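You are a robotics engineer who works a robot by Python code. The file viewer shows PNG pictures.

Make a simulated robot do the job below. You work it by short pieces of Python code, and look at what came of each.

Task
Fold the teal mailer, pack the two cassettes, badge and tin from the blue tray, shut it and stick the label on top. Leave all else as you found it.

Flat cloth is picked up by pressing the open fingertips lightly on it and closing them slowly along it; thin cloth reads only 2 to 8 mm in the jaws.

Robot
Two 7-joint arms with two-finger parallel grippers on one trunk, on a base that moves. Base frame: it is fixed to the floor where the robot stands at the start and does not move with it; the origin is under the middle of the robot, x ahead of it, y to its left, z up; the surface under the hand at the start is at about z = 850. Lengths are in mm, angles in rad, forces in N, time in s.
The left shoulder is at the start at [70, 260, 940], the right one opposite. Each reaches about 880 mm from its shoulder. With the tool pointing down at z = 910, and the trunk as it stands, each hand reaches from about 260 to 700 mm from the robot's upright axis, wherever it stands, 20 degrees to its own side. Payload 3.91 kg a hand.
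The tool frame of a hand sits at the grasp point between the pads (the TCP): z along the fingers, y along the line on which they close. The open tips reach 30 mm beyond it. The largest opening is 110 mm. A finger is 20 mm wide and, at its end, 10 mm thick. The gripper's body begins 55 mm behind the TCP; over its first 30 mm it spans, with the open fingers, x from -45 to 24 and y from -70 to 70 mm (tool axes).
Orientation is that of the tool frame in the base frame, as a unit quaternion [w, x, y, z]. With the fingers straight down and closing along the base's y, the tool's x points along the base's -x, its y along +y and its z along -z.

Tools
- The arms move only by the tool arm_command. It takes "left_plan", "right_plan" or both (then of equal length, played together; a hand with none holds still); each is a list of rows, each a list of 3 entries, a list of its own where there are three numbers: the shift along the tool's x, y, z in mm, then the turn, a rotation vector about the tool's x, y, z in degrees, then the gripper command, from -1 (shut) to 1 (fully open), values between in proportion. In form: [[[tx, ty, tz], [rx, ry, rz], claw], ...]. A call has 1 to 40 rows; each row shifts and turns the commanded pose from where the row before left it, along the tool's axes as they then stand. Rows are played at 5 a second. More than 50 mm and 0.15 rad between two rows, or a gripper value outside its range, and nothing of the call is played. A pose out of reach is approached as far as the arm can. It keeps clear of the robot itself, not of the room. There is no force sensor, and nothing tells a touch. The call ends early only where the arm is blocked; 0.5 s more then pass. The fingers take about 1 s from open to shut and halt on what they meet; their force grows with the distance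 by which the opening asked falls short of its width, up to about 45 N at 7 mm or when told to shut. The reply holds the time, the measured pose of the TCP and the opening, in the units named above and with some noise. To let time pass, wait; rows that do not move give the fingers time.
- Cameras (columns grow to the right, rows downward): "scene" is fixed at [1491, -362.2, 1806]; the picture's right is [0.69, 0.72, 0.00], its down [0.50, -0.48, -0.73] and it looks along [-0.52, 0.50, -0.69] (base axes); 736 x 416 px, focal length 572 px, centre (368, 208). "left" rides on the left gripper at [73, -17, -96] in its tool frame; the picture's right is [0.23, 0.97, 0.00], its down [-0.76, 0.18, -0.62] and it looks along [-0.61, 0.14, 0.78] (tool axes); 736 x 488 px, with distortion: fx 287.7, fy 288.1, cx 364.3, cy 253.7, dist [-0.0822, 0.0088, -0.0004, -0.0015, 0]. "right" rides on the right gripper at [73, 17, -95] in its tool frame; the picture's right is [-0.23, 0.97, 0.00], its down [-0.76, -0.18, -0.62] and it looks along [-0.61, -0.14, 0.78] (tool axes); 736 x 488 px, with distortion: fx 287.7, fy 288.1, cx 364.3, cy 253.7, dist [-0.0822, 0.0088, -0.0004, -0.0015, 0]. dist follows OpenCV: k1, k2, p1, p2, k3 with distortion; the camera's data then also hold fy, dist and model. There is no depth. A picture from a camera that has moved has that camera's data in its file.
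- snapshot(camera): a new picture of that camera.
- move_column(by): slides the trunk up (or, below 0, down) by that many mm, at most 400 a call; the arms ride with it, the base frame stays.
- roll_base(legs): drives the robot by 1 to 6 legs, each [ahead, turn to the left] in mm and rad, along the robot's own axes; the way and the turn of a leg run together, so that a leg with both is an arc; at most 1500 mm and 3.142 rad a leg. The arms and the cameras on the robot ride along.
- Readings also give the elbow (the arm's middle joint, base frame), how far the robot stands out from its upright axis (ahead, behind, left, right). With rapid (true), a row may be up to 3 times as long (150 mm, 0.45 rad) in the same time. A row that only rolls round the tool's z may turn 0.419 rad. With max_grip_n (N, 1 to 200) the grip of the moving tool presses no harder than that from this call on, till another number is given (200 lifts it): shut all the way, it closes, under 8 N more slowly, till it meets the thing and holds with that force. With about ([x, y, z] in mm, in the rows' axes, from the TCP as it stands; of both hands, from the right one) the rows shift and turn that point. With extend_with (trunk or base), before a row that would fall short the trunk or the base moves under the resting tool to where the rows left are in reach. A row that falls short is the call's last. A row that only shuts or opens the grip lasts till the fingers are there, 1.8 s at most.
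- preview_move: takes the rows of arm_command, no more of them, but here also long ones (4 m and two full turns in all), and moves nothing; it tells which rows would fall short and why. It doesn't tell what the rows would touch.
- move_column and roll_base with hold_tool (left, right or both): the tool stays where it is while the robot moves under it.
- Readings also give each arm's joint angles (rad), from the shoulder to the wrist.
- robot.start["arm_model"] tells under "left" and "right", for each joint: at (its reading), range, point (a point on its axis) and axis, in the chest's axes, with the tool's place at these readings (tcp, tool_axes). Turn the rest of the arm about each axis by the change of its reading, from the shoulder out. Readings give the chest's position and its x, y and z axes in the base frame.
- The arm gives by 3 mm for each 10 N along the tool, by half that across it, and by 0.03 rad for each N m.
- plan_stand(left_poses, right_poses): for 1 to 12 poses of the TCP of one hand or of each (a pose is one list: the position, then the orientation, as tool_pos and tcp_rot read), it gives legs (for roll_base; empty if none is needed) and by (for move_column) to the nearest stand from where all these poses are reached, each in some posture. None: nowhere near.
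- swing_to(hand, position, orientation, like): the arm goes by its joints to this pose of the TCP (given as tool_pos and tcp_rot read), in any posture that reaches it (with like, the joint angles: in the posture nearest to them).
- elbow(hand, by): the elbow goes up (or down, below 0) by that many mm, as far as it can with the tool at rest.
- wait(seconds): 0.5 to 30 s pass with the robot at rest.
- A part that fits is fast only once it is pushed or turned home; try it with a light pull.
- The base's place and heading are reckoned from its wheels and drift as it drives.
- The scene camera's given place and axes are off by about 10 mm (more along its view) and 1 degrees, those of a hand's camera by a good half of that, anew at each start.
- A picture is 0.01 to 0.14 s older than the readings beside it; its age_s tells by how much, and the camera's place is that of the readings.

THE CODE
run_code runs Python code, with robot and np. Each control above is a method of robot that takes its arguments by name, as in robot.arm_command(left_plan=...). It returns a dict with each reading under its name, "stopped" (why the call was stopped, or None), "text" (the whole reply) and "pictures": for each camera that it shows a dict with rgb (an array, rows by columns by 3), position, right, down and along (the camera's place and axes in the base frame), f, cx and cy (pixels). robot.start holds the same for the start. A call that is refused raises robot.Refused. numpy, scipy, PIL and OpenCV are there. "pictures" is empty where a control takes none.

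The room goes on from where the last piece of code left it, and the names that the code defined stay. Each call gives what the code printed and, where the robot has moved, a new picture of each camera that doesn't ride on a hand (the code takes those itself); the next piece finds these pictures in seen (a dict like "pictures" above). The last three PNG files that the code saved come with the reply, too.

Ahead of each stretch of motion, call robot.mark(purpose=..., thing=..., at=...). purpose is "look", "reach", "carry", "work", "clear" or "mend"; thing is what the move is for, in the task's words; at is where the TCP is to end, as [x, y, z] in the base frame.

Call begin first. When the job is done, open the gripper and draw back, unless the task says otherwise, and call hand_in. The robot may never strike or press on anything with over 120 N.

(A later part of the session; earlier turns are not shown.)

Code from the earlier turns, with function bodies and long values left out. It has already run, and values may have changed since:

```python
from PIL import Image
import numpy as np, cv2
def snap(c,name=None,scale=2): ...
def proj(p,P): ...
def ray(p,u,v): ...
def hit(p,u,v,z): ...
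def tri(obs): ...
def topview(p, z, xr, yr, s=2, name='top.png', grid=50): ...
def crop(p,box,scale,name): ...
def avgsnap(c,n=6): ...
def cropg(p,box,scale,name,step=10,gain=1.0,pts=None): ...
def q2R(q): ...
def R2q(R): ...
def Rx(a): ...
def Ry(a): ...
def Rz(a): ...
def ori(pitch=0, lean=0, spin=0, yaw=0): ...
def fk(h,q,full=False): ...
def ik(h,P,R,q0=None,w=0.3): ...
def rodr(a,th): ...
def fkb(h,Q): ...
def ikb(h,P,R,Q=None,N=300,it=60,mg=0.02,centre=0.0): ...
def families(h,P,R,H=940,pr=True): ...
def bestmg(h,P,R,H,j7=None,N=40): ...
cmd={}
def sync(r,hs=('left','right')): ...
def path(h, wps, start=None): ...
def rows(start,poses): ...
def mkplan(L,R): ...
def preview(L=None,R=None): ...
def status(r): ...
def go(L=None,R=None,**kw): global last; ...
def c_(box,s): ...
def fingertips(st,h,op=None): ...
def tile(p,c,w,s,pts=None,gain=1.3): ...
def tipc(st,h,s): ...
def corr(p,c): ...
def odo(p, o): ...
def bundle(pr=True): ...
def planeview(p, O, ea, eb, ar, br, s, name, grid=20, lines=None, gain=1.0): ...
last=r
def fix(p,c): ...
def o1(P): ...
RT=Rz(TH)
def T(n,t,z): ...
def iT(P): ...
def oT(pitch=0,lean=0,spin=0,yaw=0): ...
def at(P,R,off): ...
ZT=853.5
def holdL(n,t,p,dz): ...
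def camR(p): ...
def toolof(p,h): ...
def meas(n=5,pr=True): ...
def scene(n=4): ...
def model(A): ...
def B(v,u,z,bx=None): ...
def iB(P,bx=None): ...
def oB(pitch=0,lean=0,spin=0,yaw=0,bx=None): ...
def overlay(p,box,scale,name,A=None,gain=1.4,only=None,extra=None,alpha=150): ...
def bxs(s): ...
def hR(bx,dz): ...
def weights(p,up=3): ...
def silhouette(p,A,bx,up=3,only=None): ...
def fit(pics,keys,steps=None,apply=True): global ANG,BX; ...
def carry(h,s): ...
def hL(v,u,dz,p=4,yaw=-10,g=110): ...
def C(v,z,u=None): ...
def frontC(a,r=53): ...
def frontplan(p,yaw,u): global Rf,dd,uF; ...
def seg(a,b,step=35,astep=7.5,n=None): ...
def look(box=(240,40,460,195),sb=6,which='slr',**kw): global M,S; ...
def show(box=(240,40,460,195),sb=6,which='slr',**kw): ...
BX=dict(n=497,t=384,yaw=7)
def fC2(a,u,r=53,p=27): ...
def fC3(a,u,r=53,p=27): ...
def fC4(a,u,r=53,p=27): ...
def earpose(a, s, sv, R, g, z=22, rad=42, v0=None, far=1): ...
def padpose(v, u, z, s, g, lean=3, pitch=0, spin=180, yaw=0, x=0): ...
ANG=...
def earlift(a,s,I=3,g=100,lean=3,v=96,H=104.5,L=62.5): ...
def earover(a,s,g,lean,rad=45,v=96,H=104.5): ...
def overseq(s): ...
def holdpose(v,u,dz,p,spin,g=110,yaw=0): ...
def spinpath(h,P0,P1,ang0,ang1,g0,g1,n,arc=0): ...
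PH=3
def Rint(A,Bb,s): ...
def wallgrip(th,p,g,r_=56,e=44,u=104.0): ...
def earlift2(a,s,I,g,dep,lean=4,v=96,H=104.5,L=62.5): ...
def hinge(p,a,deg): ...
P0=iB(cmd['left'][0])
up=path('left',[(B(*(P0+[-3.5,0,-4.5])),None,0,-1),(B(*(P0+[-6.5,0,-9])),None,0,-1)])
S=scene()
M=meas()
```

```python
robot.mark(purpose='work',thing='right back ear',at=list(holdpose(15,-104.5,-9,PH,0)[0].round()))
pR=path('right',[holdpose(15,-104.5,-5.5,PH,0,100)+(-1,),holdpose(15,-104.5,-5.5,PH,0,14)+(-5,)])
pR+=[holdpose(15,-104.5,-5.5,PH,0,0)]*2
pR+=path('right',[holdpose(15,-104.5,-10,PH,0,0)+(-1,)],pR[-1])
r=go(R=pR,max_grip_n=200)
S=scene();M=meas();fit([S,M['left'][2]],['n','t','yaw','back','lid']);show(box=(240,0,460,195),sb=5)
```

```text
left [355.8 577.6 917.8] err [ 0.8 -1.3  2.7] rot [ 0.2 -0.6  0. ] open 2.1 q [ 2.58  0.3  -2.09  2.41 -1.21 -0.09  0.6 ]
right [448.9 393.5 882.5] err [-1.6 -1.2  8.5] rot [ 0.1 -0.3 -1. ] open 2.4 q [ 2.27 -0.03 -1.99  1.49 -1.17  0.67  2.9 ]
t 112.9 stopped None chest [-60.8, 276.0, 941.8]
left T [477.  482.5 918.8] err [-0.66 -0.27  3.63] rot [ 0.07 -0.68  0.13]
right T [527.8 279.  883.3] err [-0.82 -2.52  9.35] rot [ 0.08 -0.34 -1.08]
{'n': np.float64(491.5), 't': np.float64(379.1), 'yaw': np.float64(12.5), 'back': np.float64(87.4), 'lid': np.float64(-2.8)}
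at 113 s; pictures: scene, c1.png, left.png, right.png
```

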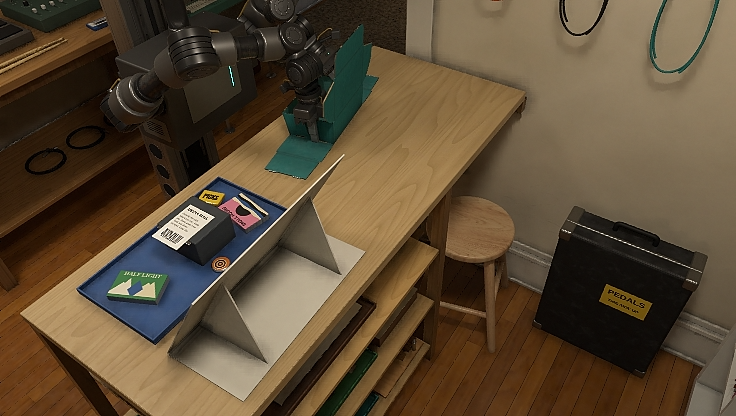

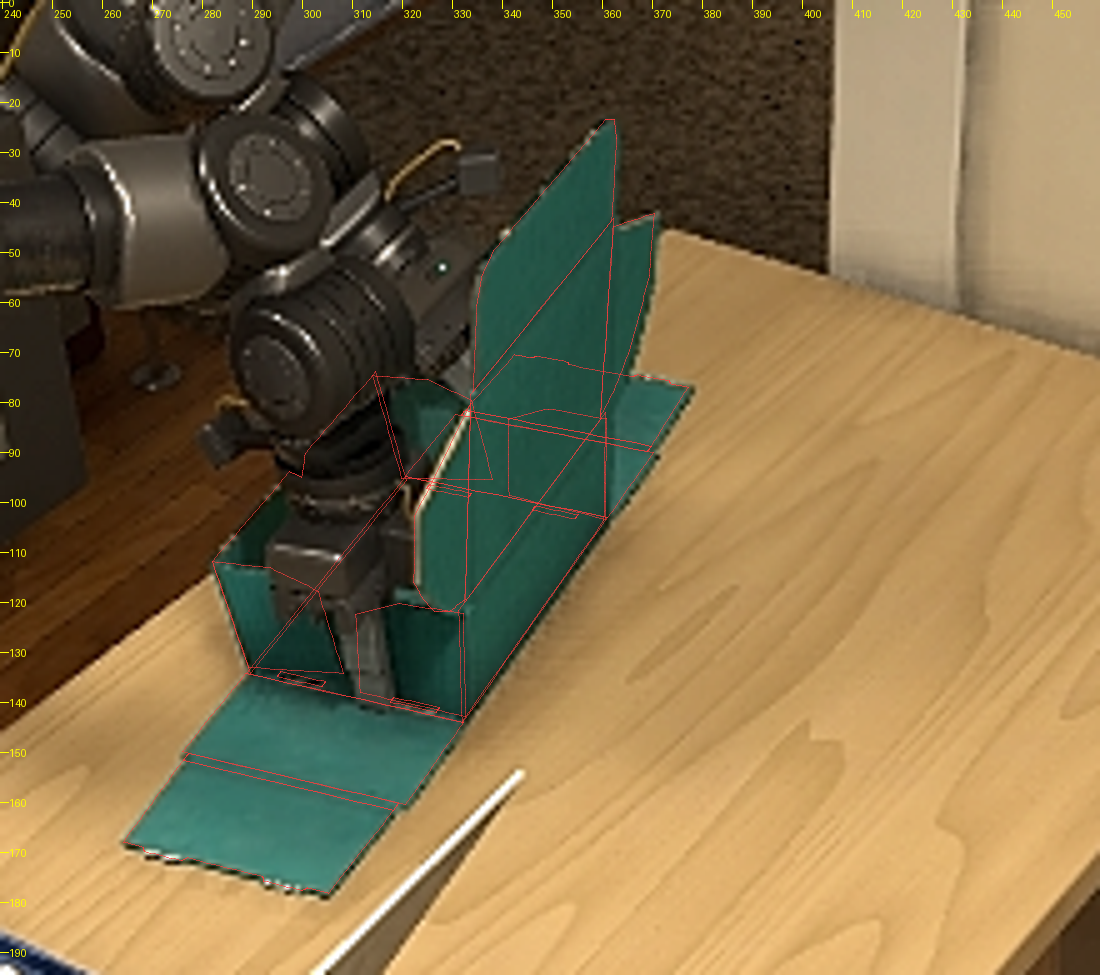

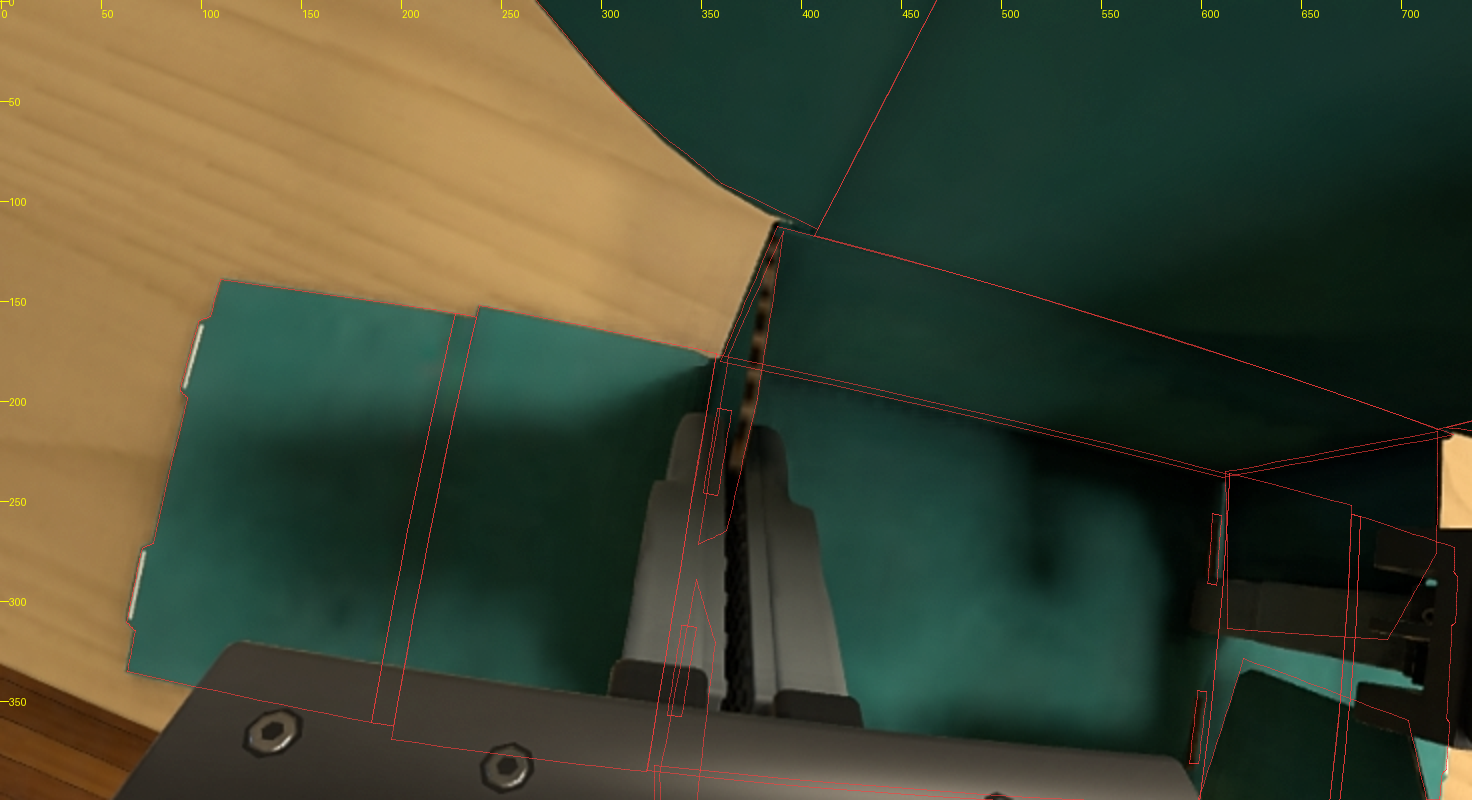

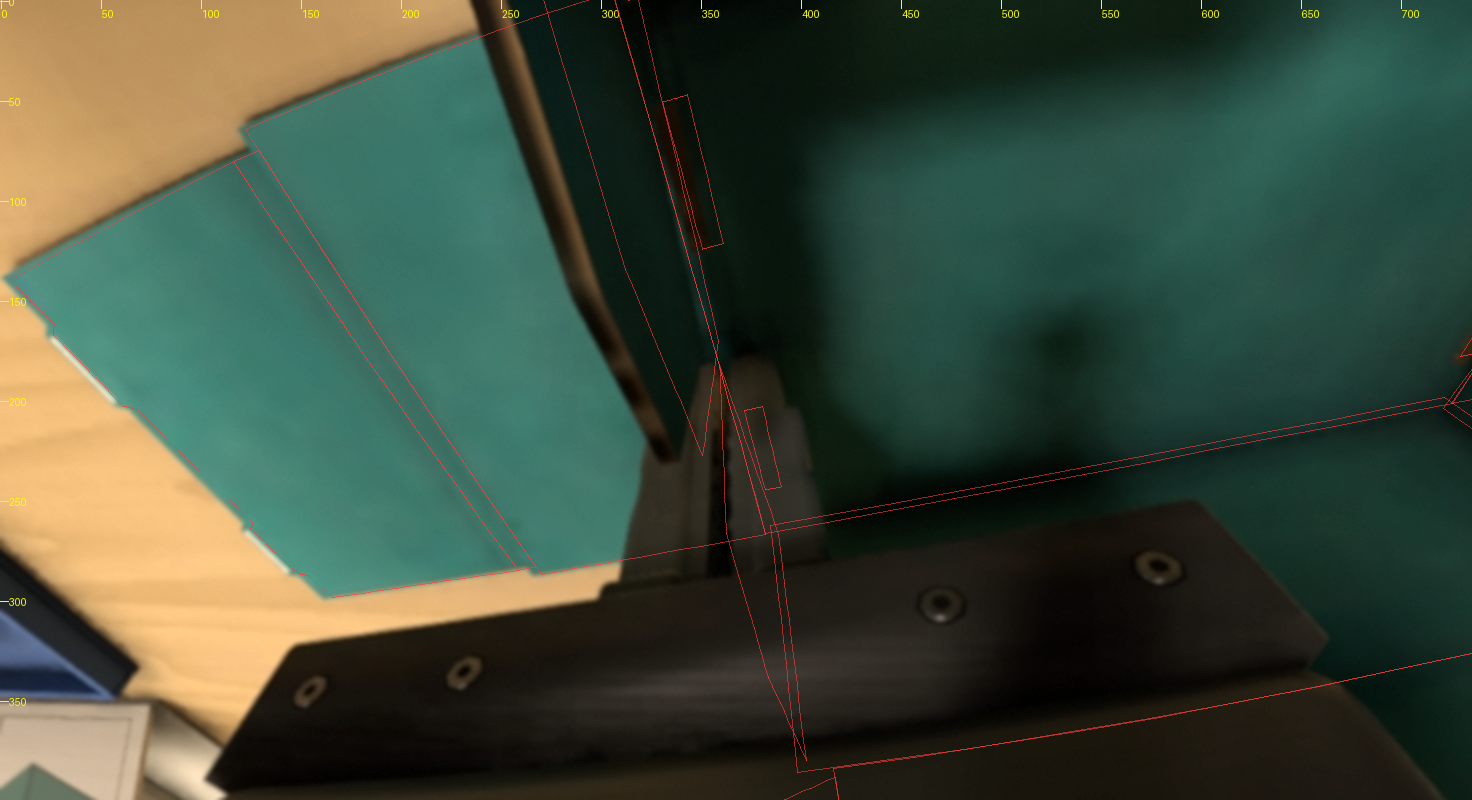

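```python
print(BX,ANG)
print({k:(iB(v[0]).round(1),v[2]) for k,v in cmd.items()})
```

```text
{'n': 491.46693412301215, 't': 379.12310349232996, 'yaw': 12.459930922639522} {'front': 79, 'efL': 90, 'efR': 89, 'ebR': 87, 'ebL': 90, 'back': 87.40382460739329, 'lid': -2.787786225413468}
{'left': (array([  8.9, 104.1,  61.6]), 0.0), 'right': (array([  15.2, -103.3,   20.5]), 0.0)}
at 113 s; pictures: none, as the robot has not moved
```

```python
S=scene();M=meas();show(box=(240,0,460,195),sb=5)
print(last['text'])
```

```text
left T [477.  482.5 918.8] err [-0.66 -0.27  3.63] rot [ 0.07 -0.68  0.13]
right T [527.8 279.  883.3] err [-0.82 -2.52  9.35] rot [ 0.08 -0.34 -1.08]
t: 112.9
left_tool_pos: [355.8, 577.6, 917.8]
left_tcp_rot: [-0.081, 0.906, 0.205, 0.363]
left_opening: 2.1
left_joint angles: [2.581, 0.295, -2.089, 2.412, -1.211, -0.086, 0.604]
left_elbow: [128.4, 679.9, 1247.1]
right_tool_pos: [448.9, 393.5, 882.5]
right_tcp_rot: [0.028, -0.217, 0.976, 0.006]
right_opening: 2.4
right_joint angles: [2.267, -0.026, -1.993, 1.494, -1.169, 0.674, 2.904]
right_elbow: [350.5, 152.8, 1174.0]
right joints allow a turn about the tool's z of: [0.175, -6.283]
trunk travel left (down, up): [-450.0, 490.0]
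robot x, y, heading: [-63.2, 278.1, 0.248]
stands out: [565.0, 284.0, 425.0, 325.0]
chest position: [-60.8, 276.0, 941.8]
chest axes: [[0.9697, 0.2444, 0.0025], [-0.2444, 0.9697, 0.0003], [-0.0023, -0.0008, 1.0]]
at 113 s; pictures: c1.png, left.png, right.png
```

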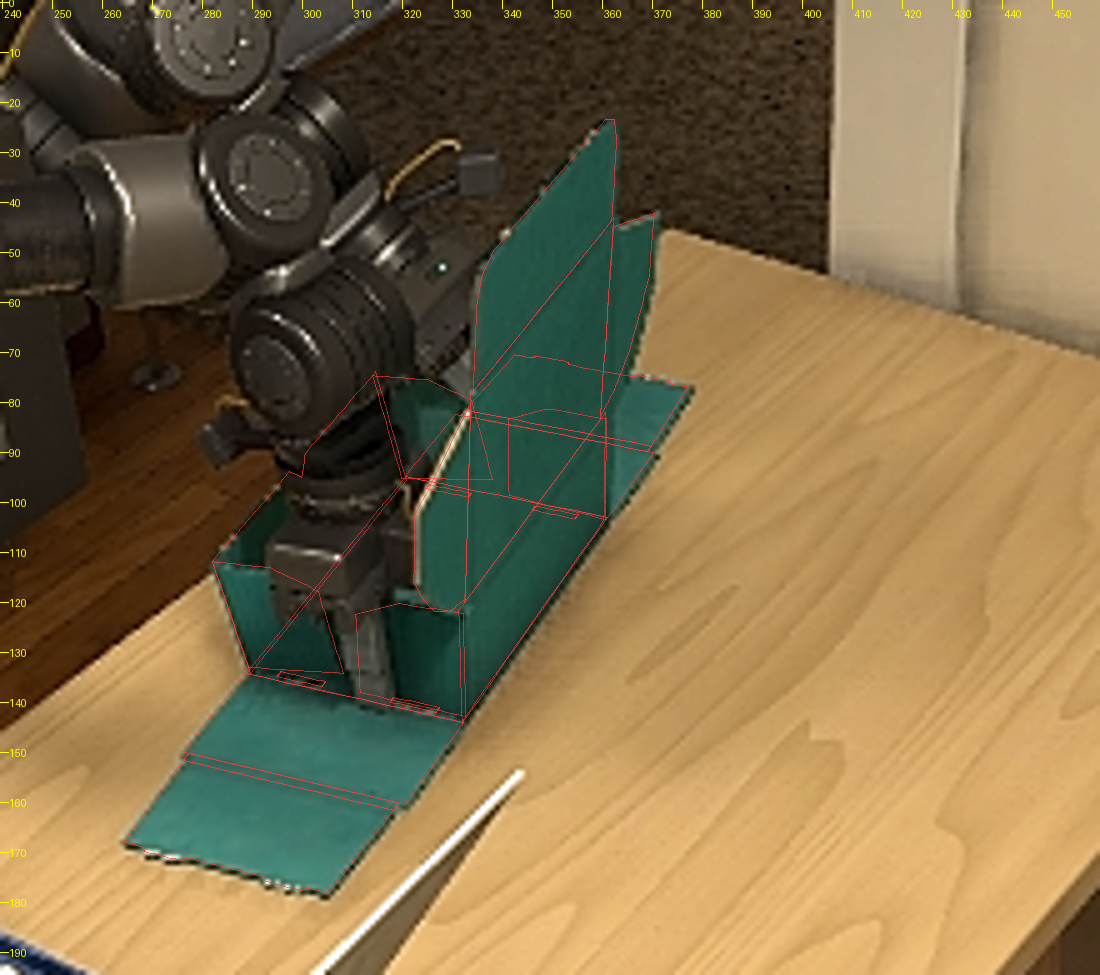

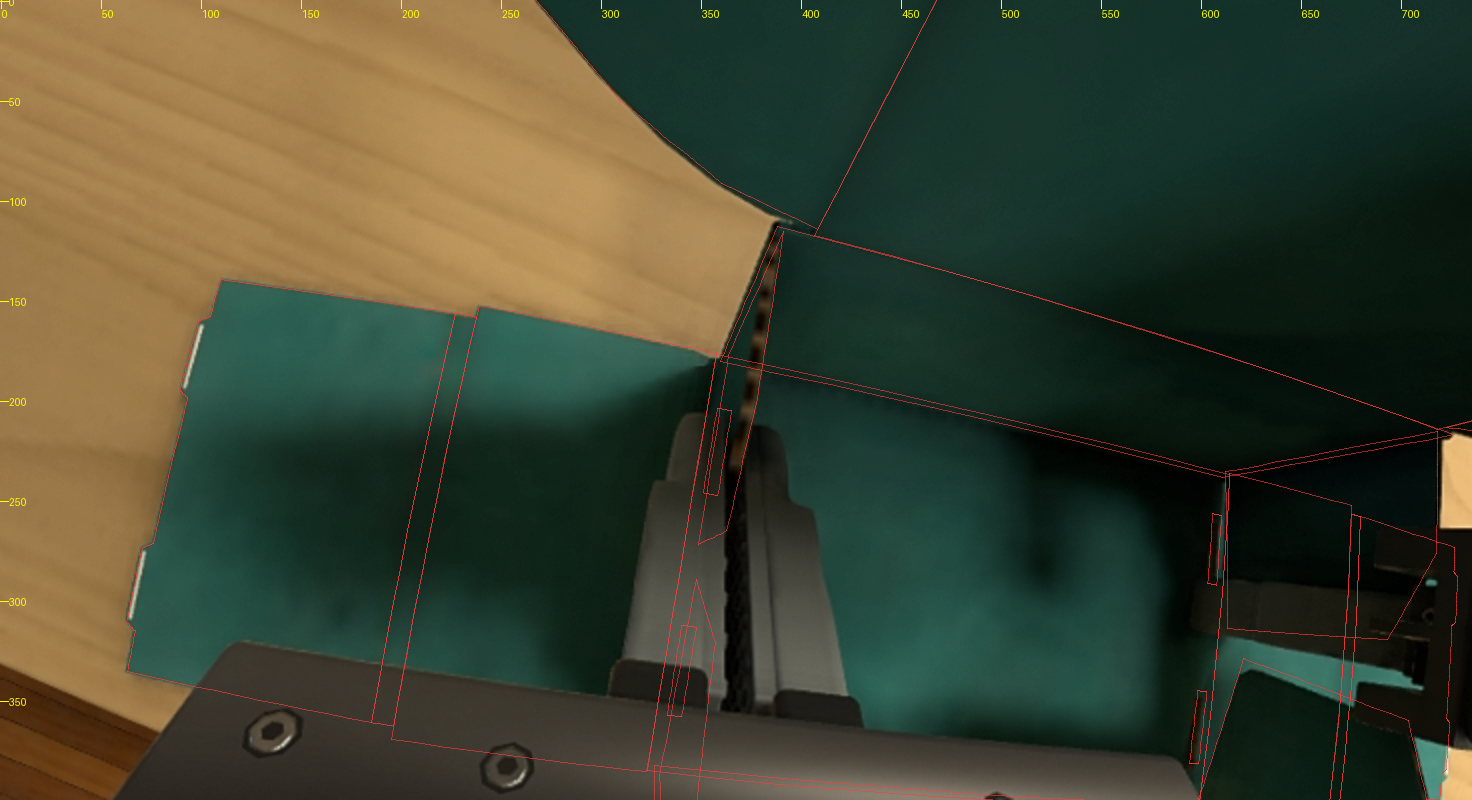

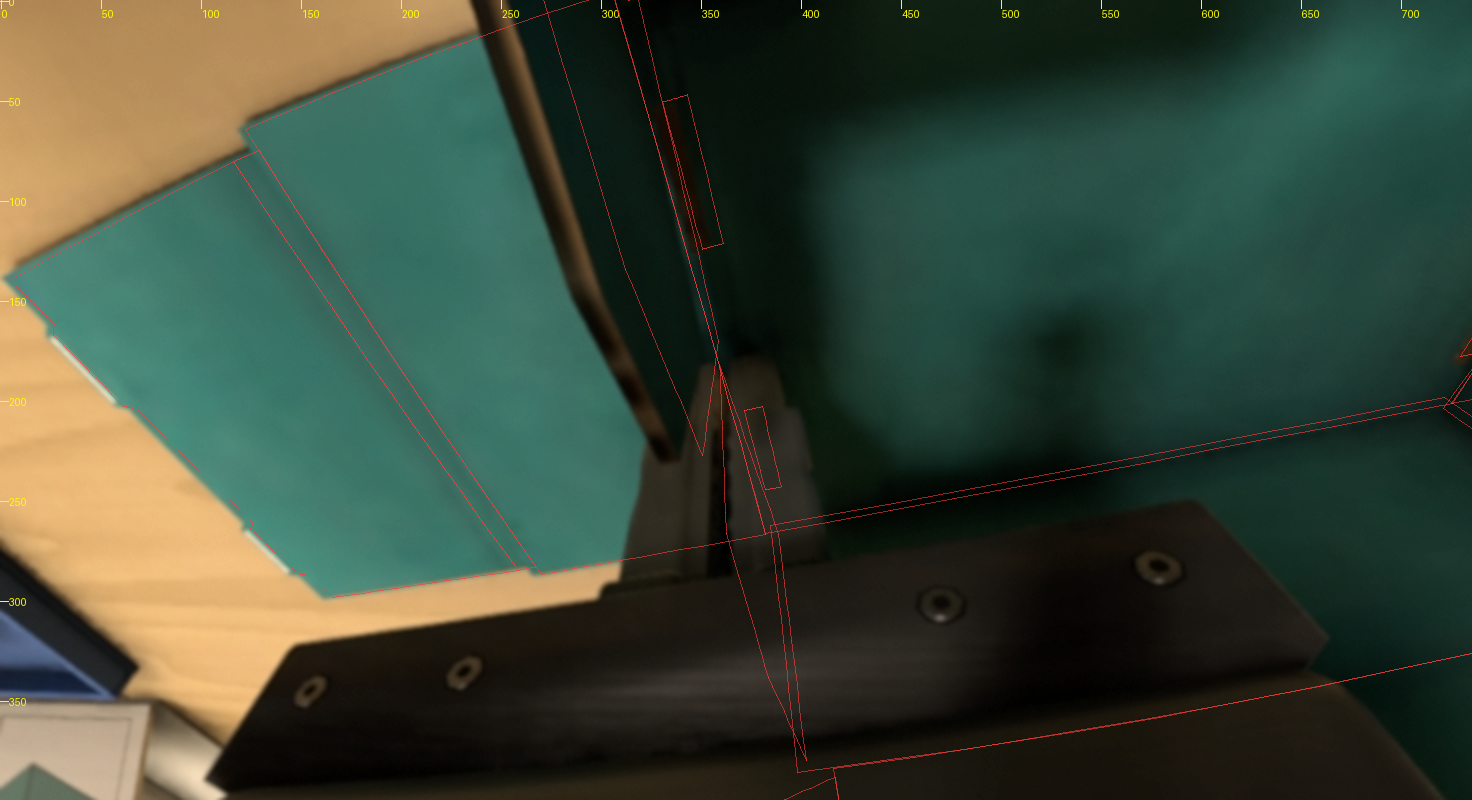

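```python
def sideR(lam,s,p,spin=180):
    return RT@Rz(BX['yaw'])@(ori(0,-s*lam,0,0)@ori(0,0,0,0).T)@ori(p,0,spin,0)
def sidepose(u,z,lam,g,s=1,p=0,v=-6,ref='out',back=0):
    # leading corner of the outer/inner finger's pad (back: mm toward the finger's back) at (|u|,z)
    R=sideR(lam,s,p);y=np.sign(((RT@Rz(BX['yaw'])).T@R)[1,1])*s
    if ref=='in': y=-y
    if ref=='mid': y=0
    return (at(B(v-10,s*u,z),R,[-10,y*(g/2+back),30]),R,g)
def chain(al,be,f=0.5):
    a=np.radians(al);b1=a+np.radians(be*f);c=np.radians(al+be);d=lambda t:np.array([np.cos(t),np.sin(t)])
    p0=np.array([107,-1.5]);p1=p0+76*d(a);p2=p1+6.5*d(b1);return p0,p1,p2,d(a),d(c)
def onin(al,be,sd,off=1.5):
    p0,p1,p2,da,dc=chain(al,be);return p2+sd*dc+off*np.array([dc[1],-dc[0]])
def onout(al,sd,off=1.5):
    p0,p1,p2,da,dc=chain(al,0);return p0+sd*da+off*np.array([da[1],-da[0]])
def hand2d(pose,s=1):
    P,R,g=pose;o={}
    y=np.sign(((RT@Rz(BX['yaw'])).T@R)[1,1])*s
    for k,off in dict(out=[-10,y*g/2,30],inn=[-10,-y*g/2,30],cam=[95,0,-75],body=[-45,-y*70,-55]).items(): o[k]=iB(P+R@np.array(off)).round(1)
    return o
P0,R0c,_=cmd['left']
wp=[(None,None,16,-2),
    (B(-4,104.5,112),oB(28,0,180),30,30),
    (B(-6,170,95),oB(12,-1,180),55,35),
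    sidepose(270,30,3,80)+(35,),
    sidepose(270,10,3,80)+(20,)]
Lp=path('left',wp)
print(len(Lp))
for q in Lp: print(hand2d(q))
preview(L=Lp)
Image.fromarray(S['rgb']).resize((1472,832),Image.BICUBIC).save('c1.png')
```

```text
11
{'out': array([ 22.1, 108.1,  32.9]), 'inn': array([ 22. , 100.1,  32.9]), 'cam': array([ 27.2, 104.1, 181.3]), 'body': array([-61.8,  34.4,  71.2])}
{'out': array([ 22.1, 112.1,  32.9]), 'inn': array([22. , 96.1, 32.9]), 'cam': array([ 27.2, 104.1, 181.3]), 'body': array([-61.8,  34.4,  71.2])}
{'out': array([ 15.2, 114.6,  48.6]), 'inn': array([15.2, 93.9, 48.6]), 'cam': array([ 33.3, 104.2, 196. ]), 'body': array([-64.9,  34.4,  94.1])}
{'out': array([  8.3, 117. ,  64.6]), 'inn': array([ 8.2, 91.7, 64.6]), 'cam': array([ 39.1, 104.3, 209.9]), 'body': array([-67.5,  34.5, 116.8])}
{'out': array([  1.3, 119.5,  80.8]), 'inn': array([ 1.3, 89.5, 80.8]), 'cam': array([ 44.7, 104.5, 222.8]), 'body': array([-69.6,  34.5, 139.4])}
{'out': array([ -2.3, 145.3,  74.7]), 'inn': array([ -2.3, 107. ,  74.9]), 'cam': array([ 54.1, 126.9, 212.1]), 'body': array([-67.4,  56.6, 140.1])}
{'out': array([ -5.9, 171.1,  68.8]), 'inn': array([ -6. , 124.5,  69.3]), 'cam': array([ 63. , 149.3, 200.6]), 'body': array([-64.7,  78.7, 140.6])}
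{'out': array([ -9.5, 196.9,  63.1]), 'inn': array([ -9.5, 142. ,  64.1]), 'cam': array([ 71.3, 171.6, 188.1]), 'body': array([-61.5, 100.8, 140.7])}
{'out': array([-12.8, 233.5,  46.5]), 'inn': array([-12.8, 166. ,  48.8]), 'cam': array([ 80.6, 203.7, 163. ]), 'body': array([-56.6, 132.6, 130.9])}
{'out': array([-16., 270.,  30.]), 'inn': array([-16. , 190.1,  34.2]), 'cam': array([ 89. , 235.6, 136.9]), 'body': array([-51. , 164.6, 120.6])}
{'out': array([-16., 270.,  10.]), 'inn': array([-16. , 190.1,  14.2]), 'cam': array([ 89. , 235.6, 116.9]), 'body': array([-51. , 164.6, 100.6])}
every row is in reach
at 113 s; pictures: scene, c1.png
```

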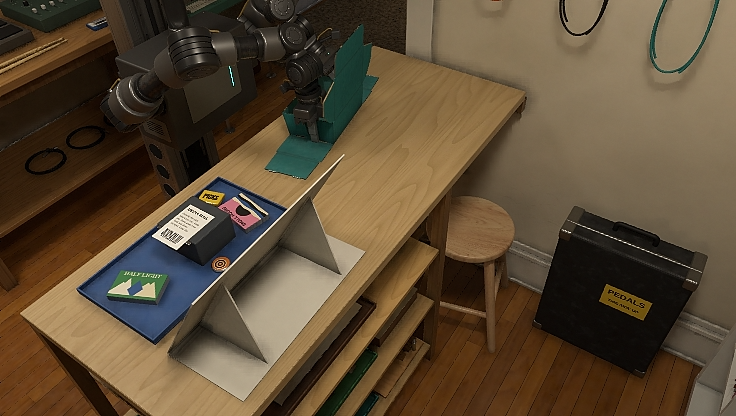

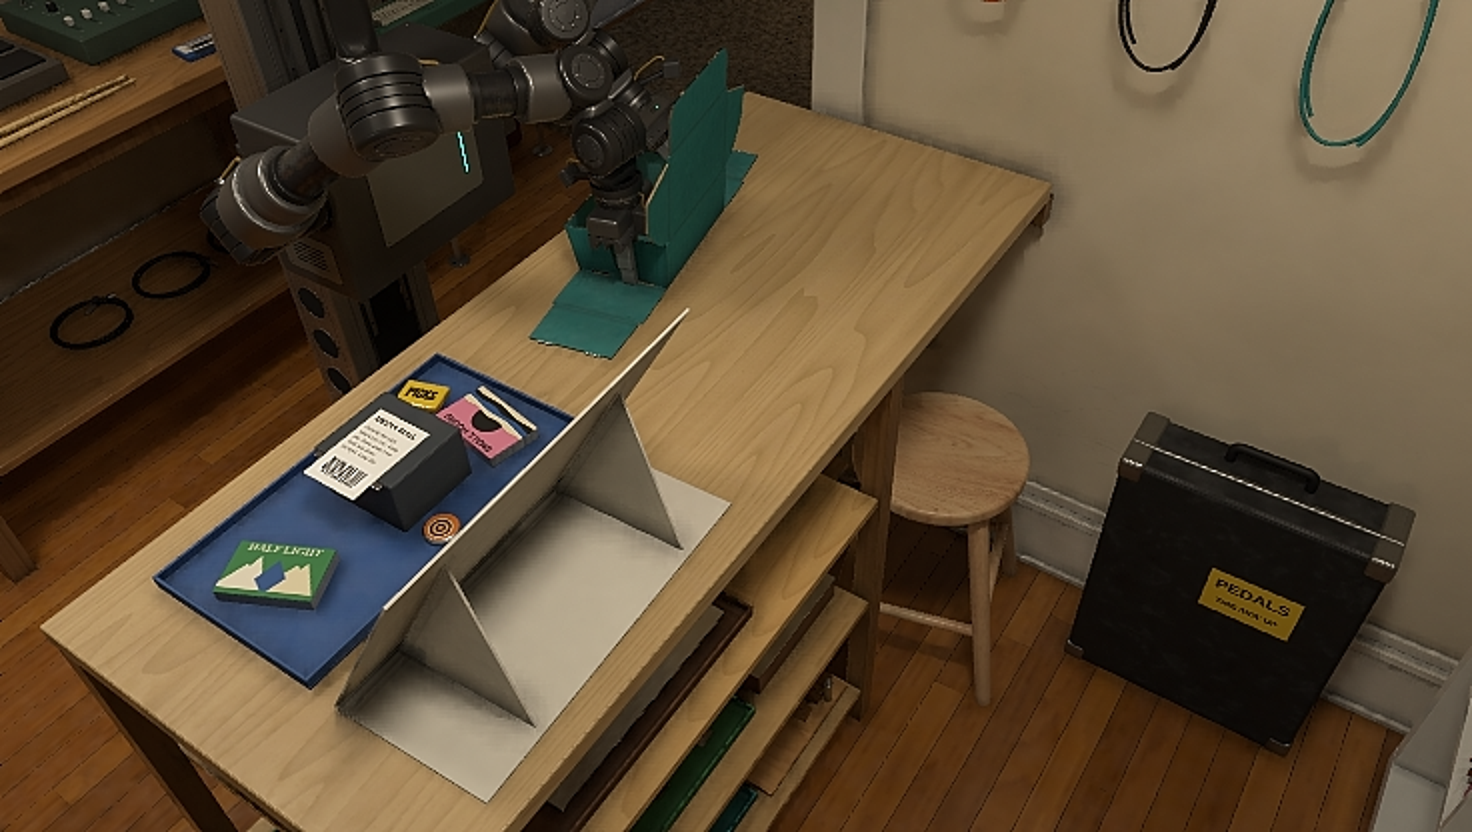

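```python
wp=[(None,None,16,-2),
    (B(-4,104.5,118),oB(29,0,180),26,30),
    (B(-8,170,108),oB(16,-1,180),50,35),
    sidepose(270,30,3,80)+(38,),
    sidepose(270,10,3,80)+(20,)]
Lp=path('left',wp)
robot.mark(purpose='reach',thing='left side flap of the mailer',at=Lp[-1][0].round().tolist())
r=go(L=Lp,max_grip_n=200)
S=scene();M=meas();show(box=(240,0,460,195),sb=5)
```

```text
left [290.1 686.3 896.7] err [ 3.7 -1.1  1.1] rot [-0.  -0.1  0.3] open 80.3 q [ 2.56  0.72 -2.25  2.07 -1.23  0.65 -0.14]
right [448.9 393.6 882.5] err [-1.6 -1.1  8.5] rot [ 0.1 -0.3 -0.9] open 2.4 q [ 2.27 -0.03 -1.99  1.49 -1.17  0.68  2.9 ]
t 115.7 stopped None chest [-61.0, 275.7, 939.2]
left T [437.1 604.1 897.2] err [1.43 0.15 1.64] rot [-0.02 -0.    0.18]
right T [527.8 279.2 883.4] err [-0.8  -2.34  9.37] rot [ 0.08 -0.36 -0.95]
at 116 s; pictures: scene, c1.png, left.png, right.png
```

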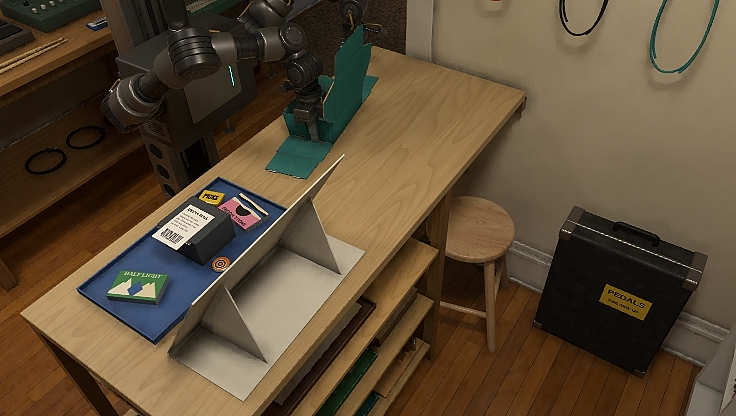

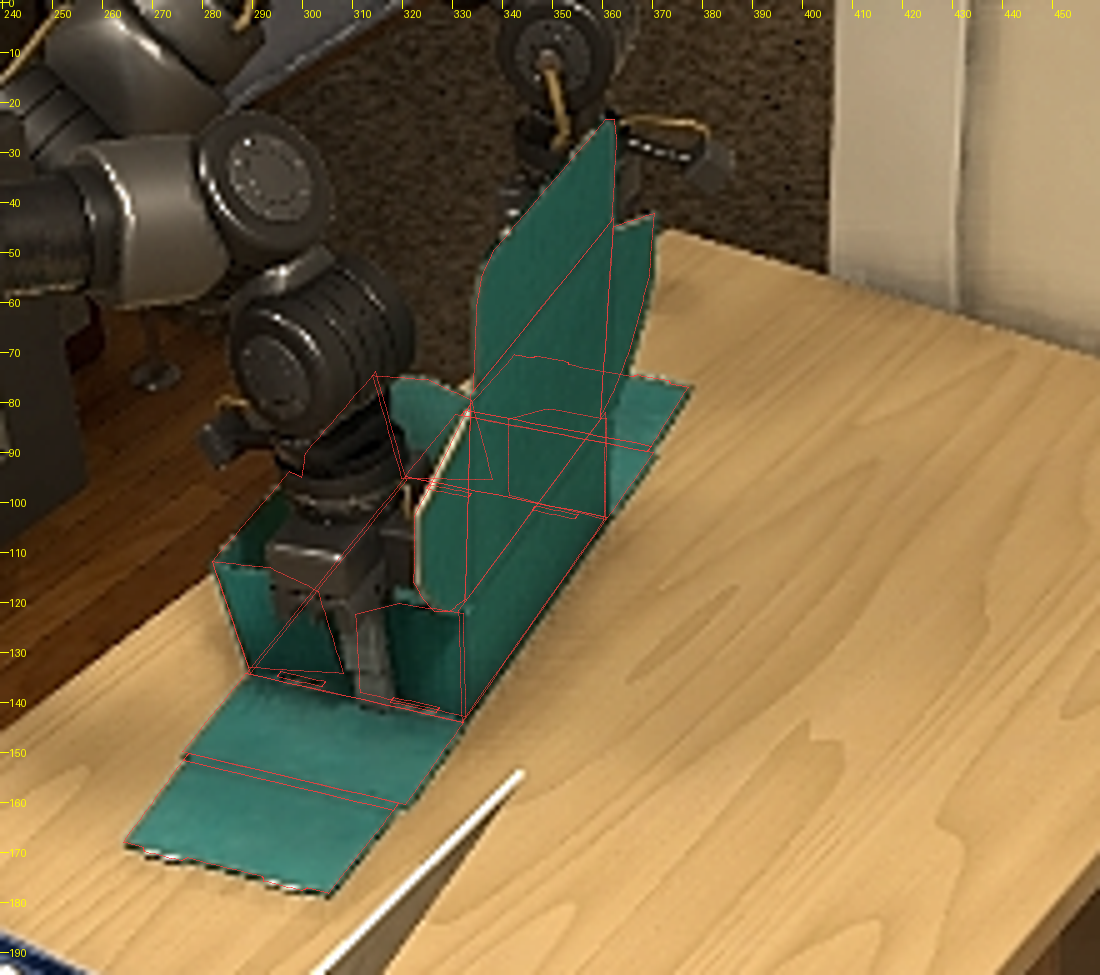

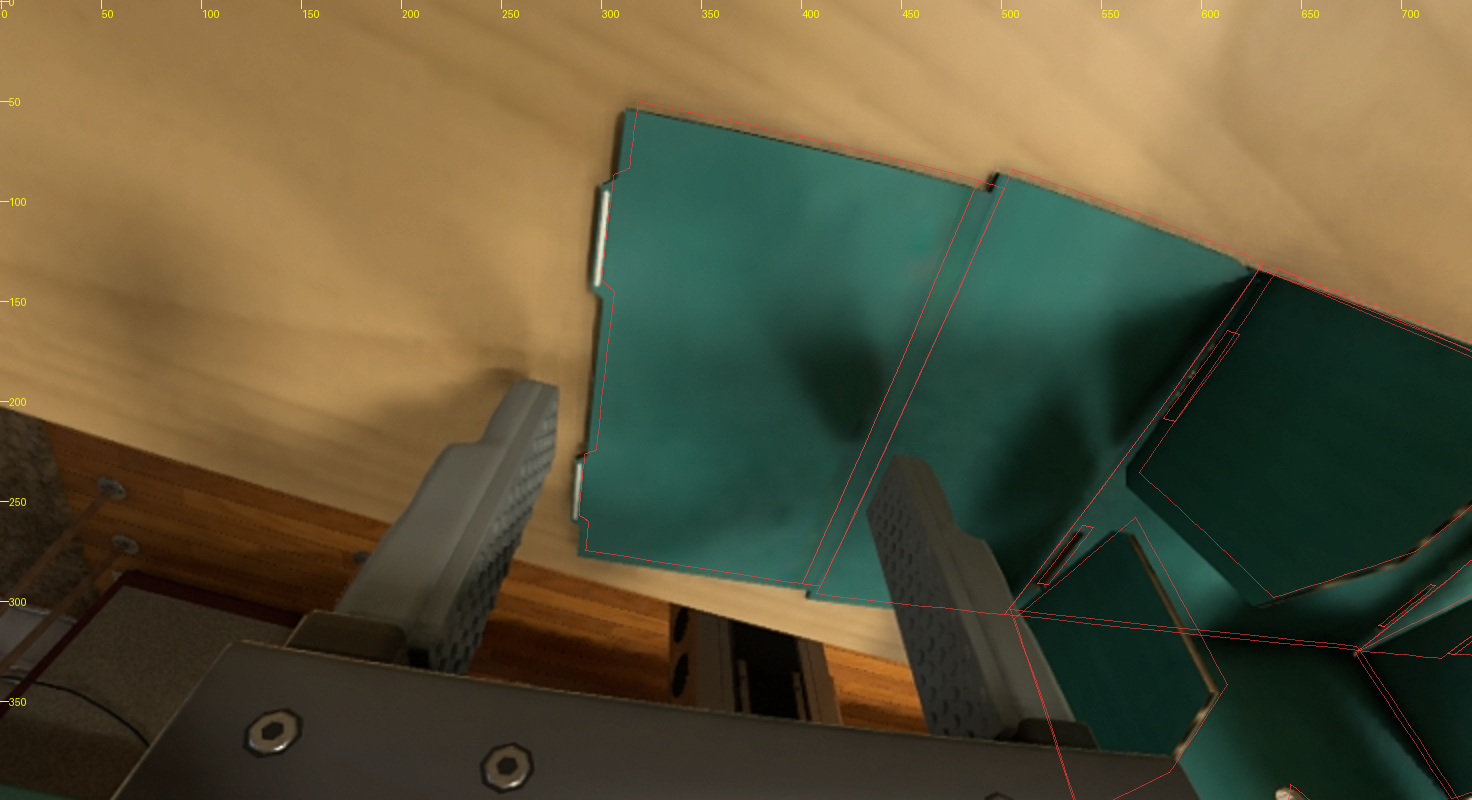

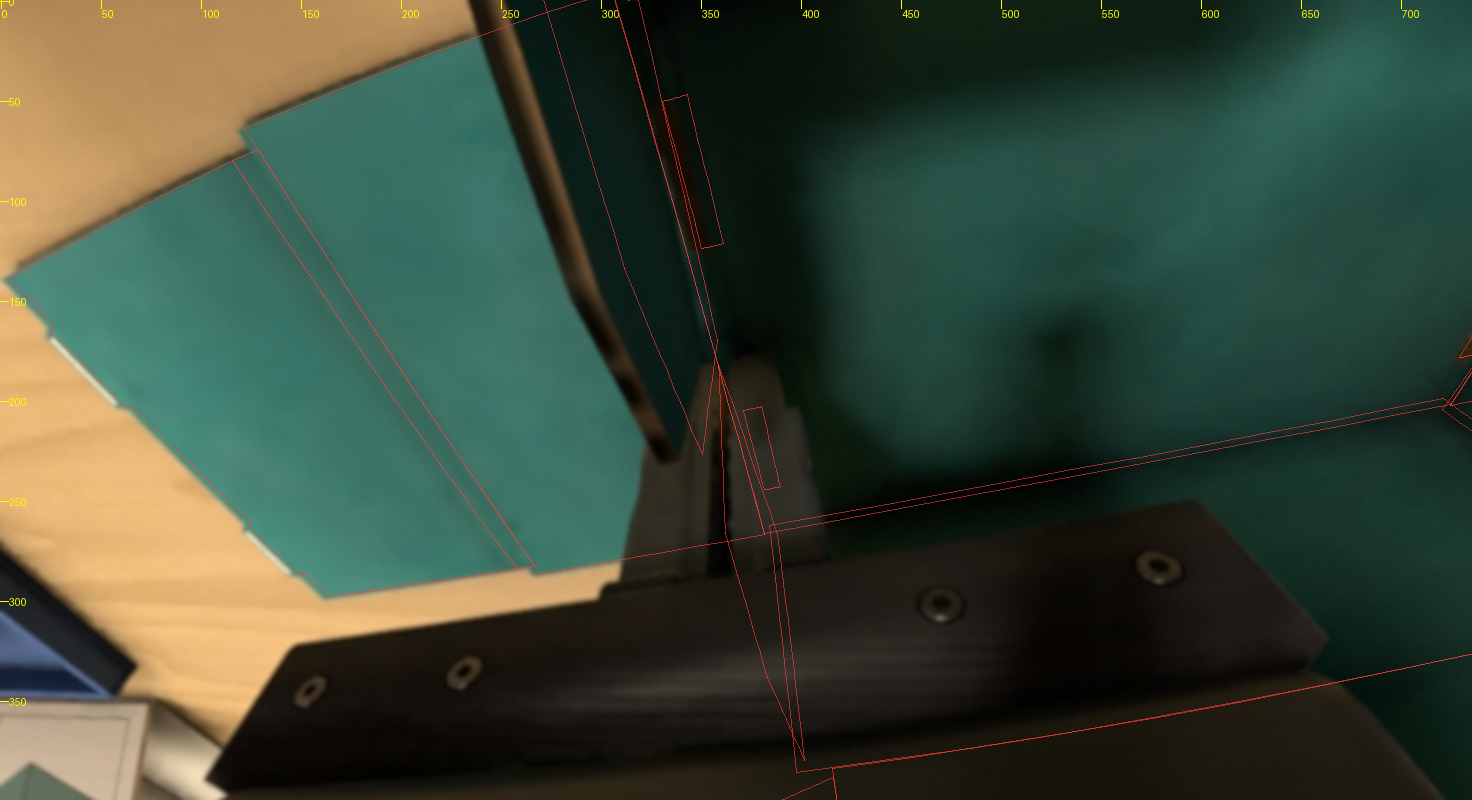

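```python
def bview(p,vr,ur,s,name,z=0,gain=1.5,lines=None,grid=10):
    O=B(0,0,z);planeview(p,O,B(1,0,z)-O,B(0,1,z)-O,vr,ur,s,name,grid,lines,gain)
mm=model(ANG)
ln=[[(a,b) for a,b,c in np.vstack([mm[k],mm[k][:1]])] for k in ('inL','outL','slot1L','slot-1L')]
bview(M['left'][2],(-80,80),(90,285),6,'c1.png',gain=1.8,lines=ln)
p=M['left'][2]
cropg(p,(480,110,736,400),4,'left.png',20,3.0)
for nm,px in dict(tipfar=(313,54),tipnear=(289,277),outfar=(499,86),outnear=(403,299)).items(): print(nm,iB(hit(p,*px,ZT)).round(1))
for e in (90,88,86,84):
    m=model({**ANG,'ebL':e,'efL':e});print(e,proj(p,np.array([B(*m['ebL'][i]) for i in (1,2)]+[B(*m['efL'][i]) for i in (1,2)])).round(1).tolist())
```

```text
tipfar [ 58.4 263.9   0. ]
tipnear [-62.5 263.9   0. ]
outfar [ 65.5 185.7   0. ]
outnear [-70.1 185.6   0. ]
90 [[569.0, 235.7], [636.4, 298.4], [567.2, 258.0], [613.0, 341.8]]
88 [[566.3, 235.1], [633.3, 298.0], [564.4, 257.5], [610.0, 341.6]]
86 [[563.6, 234.4], [630.3, 297.5], [561.6, 257.1], [606.8, 341.5]]
84 [[560.9, 233.7], [627.4, 296.9], [558.6, 256.7], [603.5, 341.4]]
at 116 s; pictures: c1.png, left.png
```

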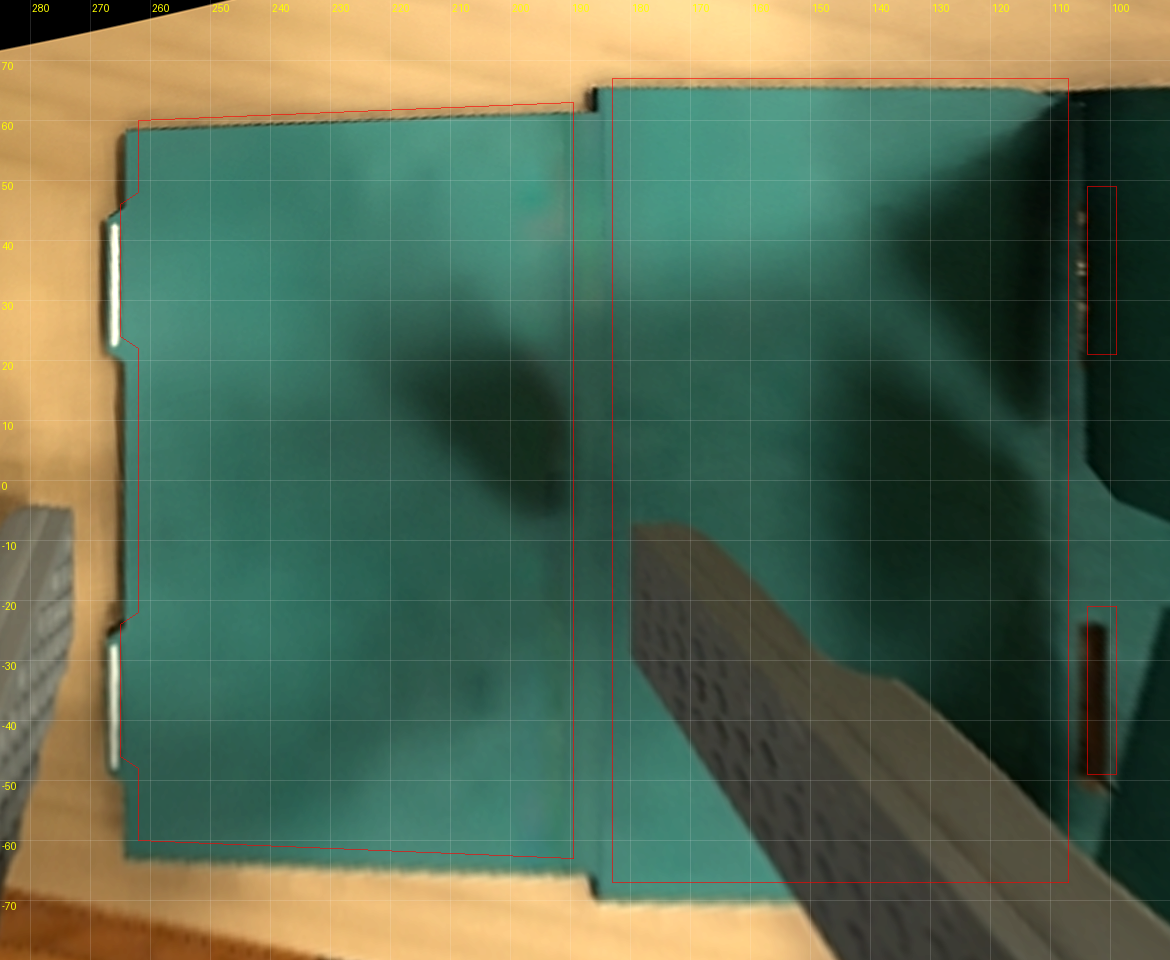

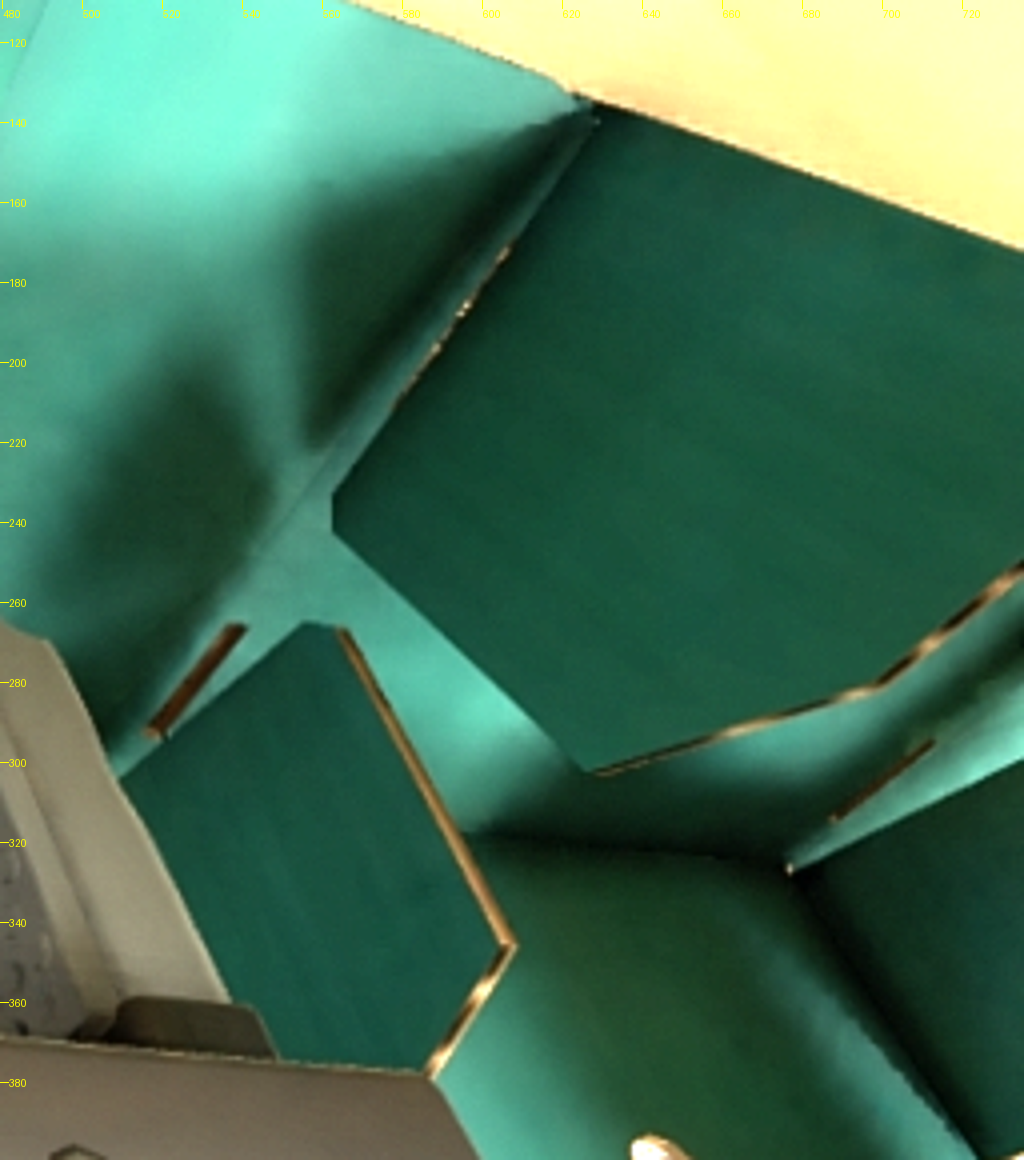

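```python
def shiftBX(dv,du,dy=0):
    global BX
    q=iT(B(dv,du,0));BX=dict(n=float(q[0]),t=float(q[1]),yaw=BX['yaw']+dy);print(BX)
BX_R=dict(BX)
shiftBX(-2.2,2.0)
P,R,p,_=M['left'];g=last['left_opening']
pts=proj(p,np.array([P+R@np.array([x,y*(g/2+b),30]) for x in(10,-10) for y in(-1,1) for b in (0,10)]))
cropg(p,(220,160,500,300),5,'left.png',10,1.8,pts)
print(hand2d((P,R,g)))
```

```text
{'n': 488.88723682948967, 't': 380.60133279585244, 'yaw': 12.459930922639522}
{'out': array([-12.5, 267.9,  11.6]), 'inn': array([-12.2, 187.8,  15.9]), 'cam': array([ 92.6, 233.7, 118.6]), 'body': array([-47.2, 162.3, 102.3])}
at 116 s; pictures: left.png
```

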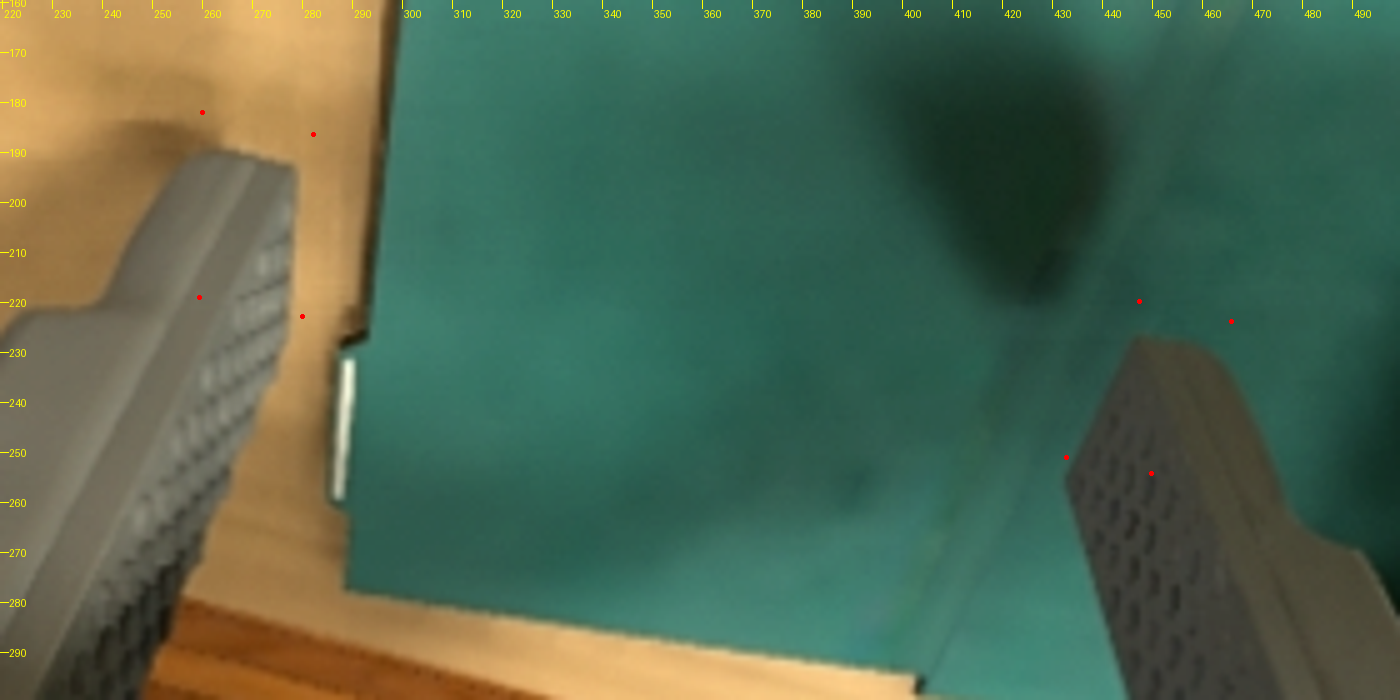

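```python
def tiplift(a,lam,I,dep,g=80,s=1,p=0,v=-5,H=189.5,L=72.5):
    t=np.radians(a);l=np.radians(lam)
    c=np.array([H+L*np.cos(t)+1.5*np.sin(t),-1.5+L*np.sin(t)-1.5*np.cos(t)])
    q=c-I*np.array([np.cos(t),np.sin(t)])-dep*np.array([np.sin(l),np.cos(l)])
    return sidepose(q[0],q[1],lam,g,s,p,v)
wp=[sidepose(265.5,-1,3,80,v=-5)+(12,),sidepose(265,-4.3,3,80,v=-5)+(-1,),sidepose(262,-4.3,3,80,v=-5)+(-1,),tiplift(0,3,2.8,1.3)+(-2,)]
L1=path('left',wp)
wp2=[tiplift(a,l,I,d)+(-1,) for a,l,I,d in [(3,0.7,2.8,1.15),(6,-1,2.8,1),(10,0,2.7,1.2),(14,3,2.6,1.5),(19,8,2.5,2),(24,13,2.3,2.8),(28,18,2.0,4)]]
Lp=path('left',wp+wp2)
for q in Lp: print(hand2d(q)['out'],hand2d(q)['inn'])
preview(L=Lp)
```

```text
[-15.  265.5  -1. ] [-15.  185.6   3.2]
[-15.  265.   -4.3] [-15.  185.1  -0.1]
[-15.  262.   -4.3] [-15.  182.1  -0.1]
[-15.  260.6  -4.3] [-15.  180.7  -0.1]
[-15.  259.1  -4.3] [-15.  179.2  -0.1]
[-15.  259.2  -0.5] [-15.  179.2   0.5]
[-15.  259.    3.3] [-15.  179.    1.9]
[-15.  258.5   7.9] [-15.  178.5   7.9]
[-15.  257.6  12.5] [-15.  177.7  16.6]
[-15.  255.9  17.9] [-15.  176.7  29. ]
[-15.  253.6  23. ] [-15.  175.7  41. ]
[-15.  251.2  26.5] [-15.  175.1  51.2]
every row is in reach
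at 116 s; pictures: scene
```

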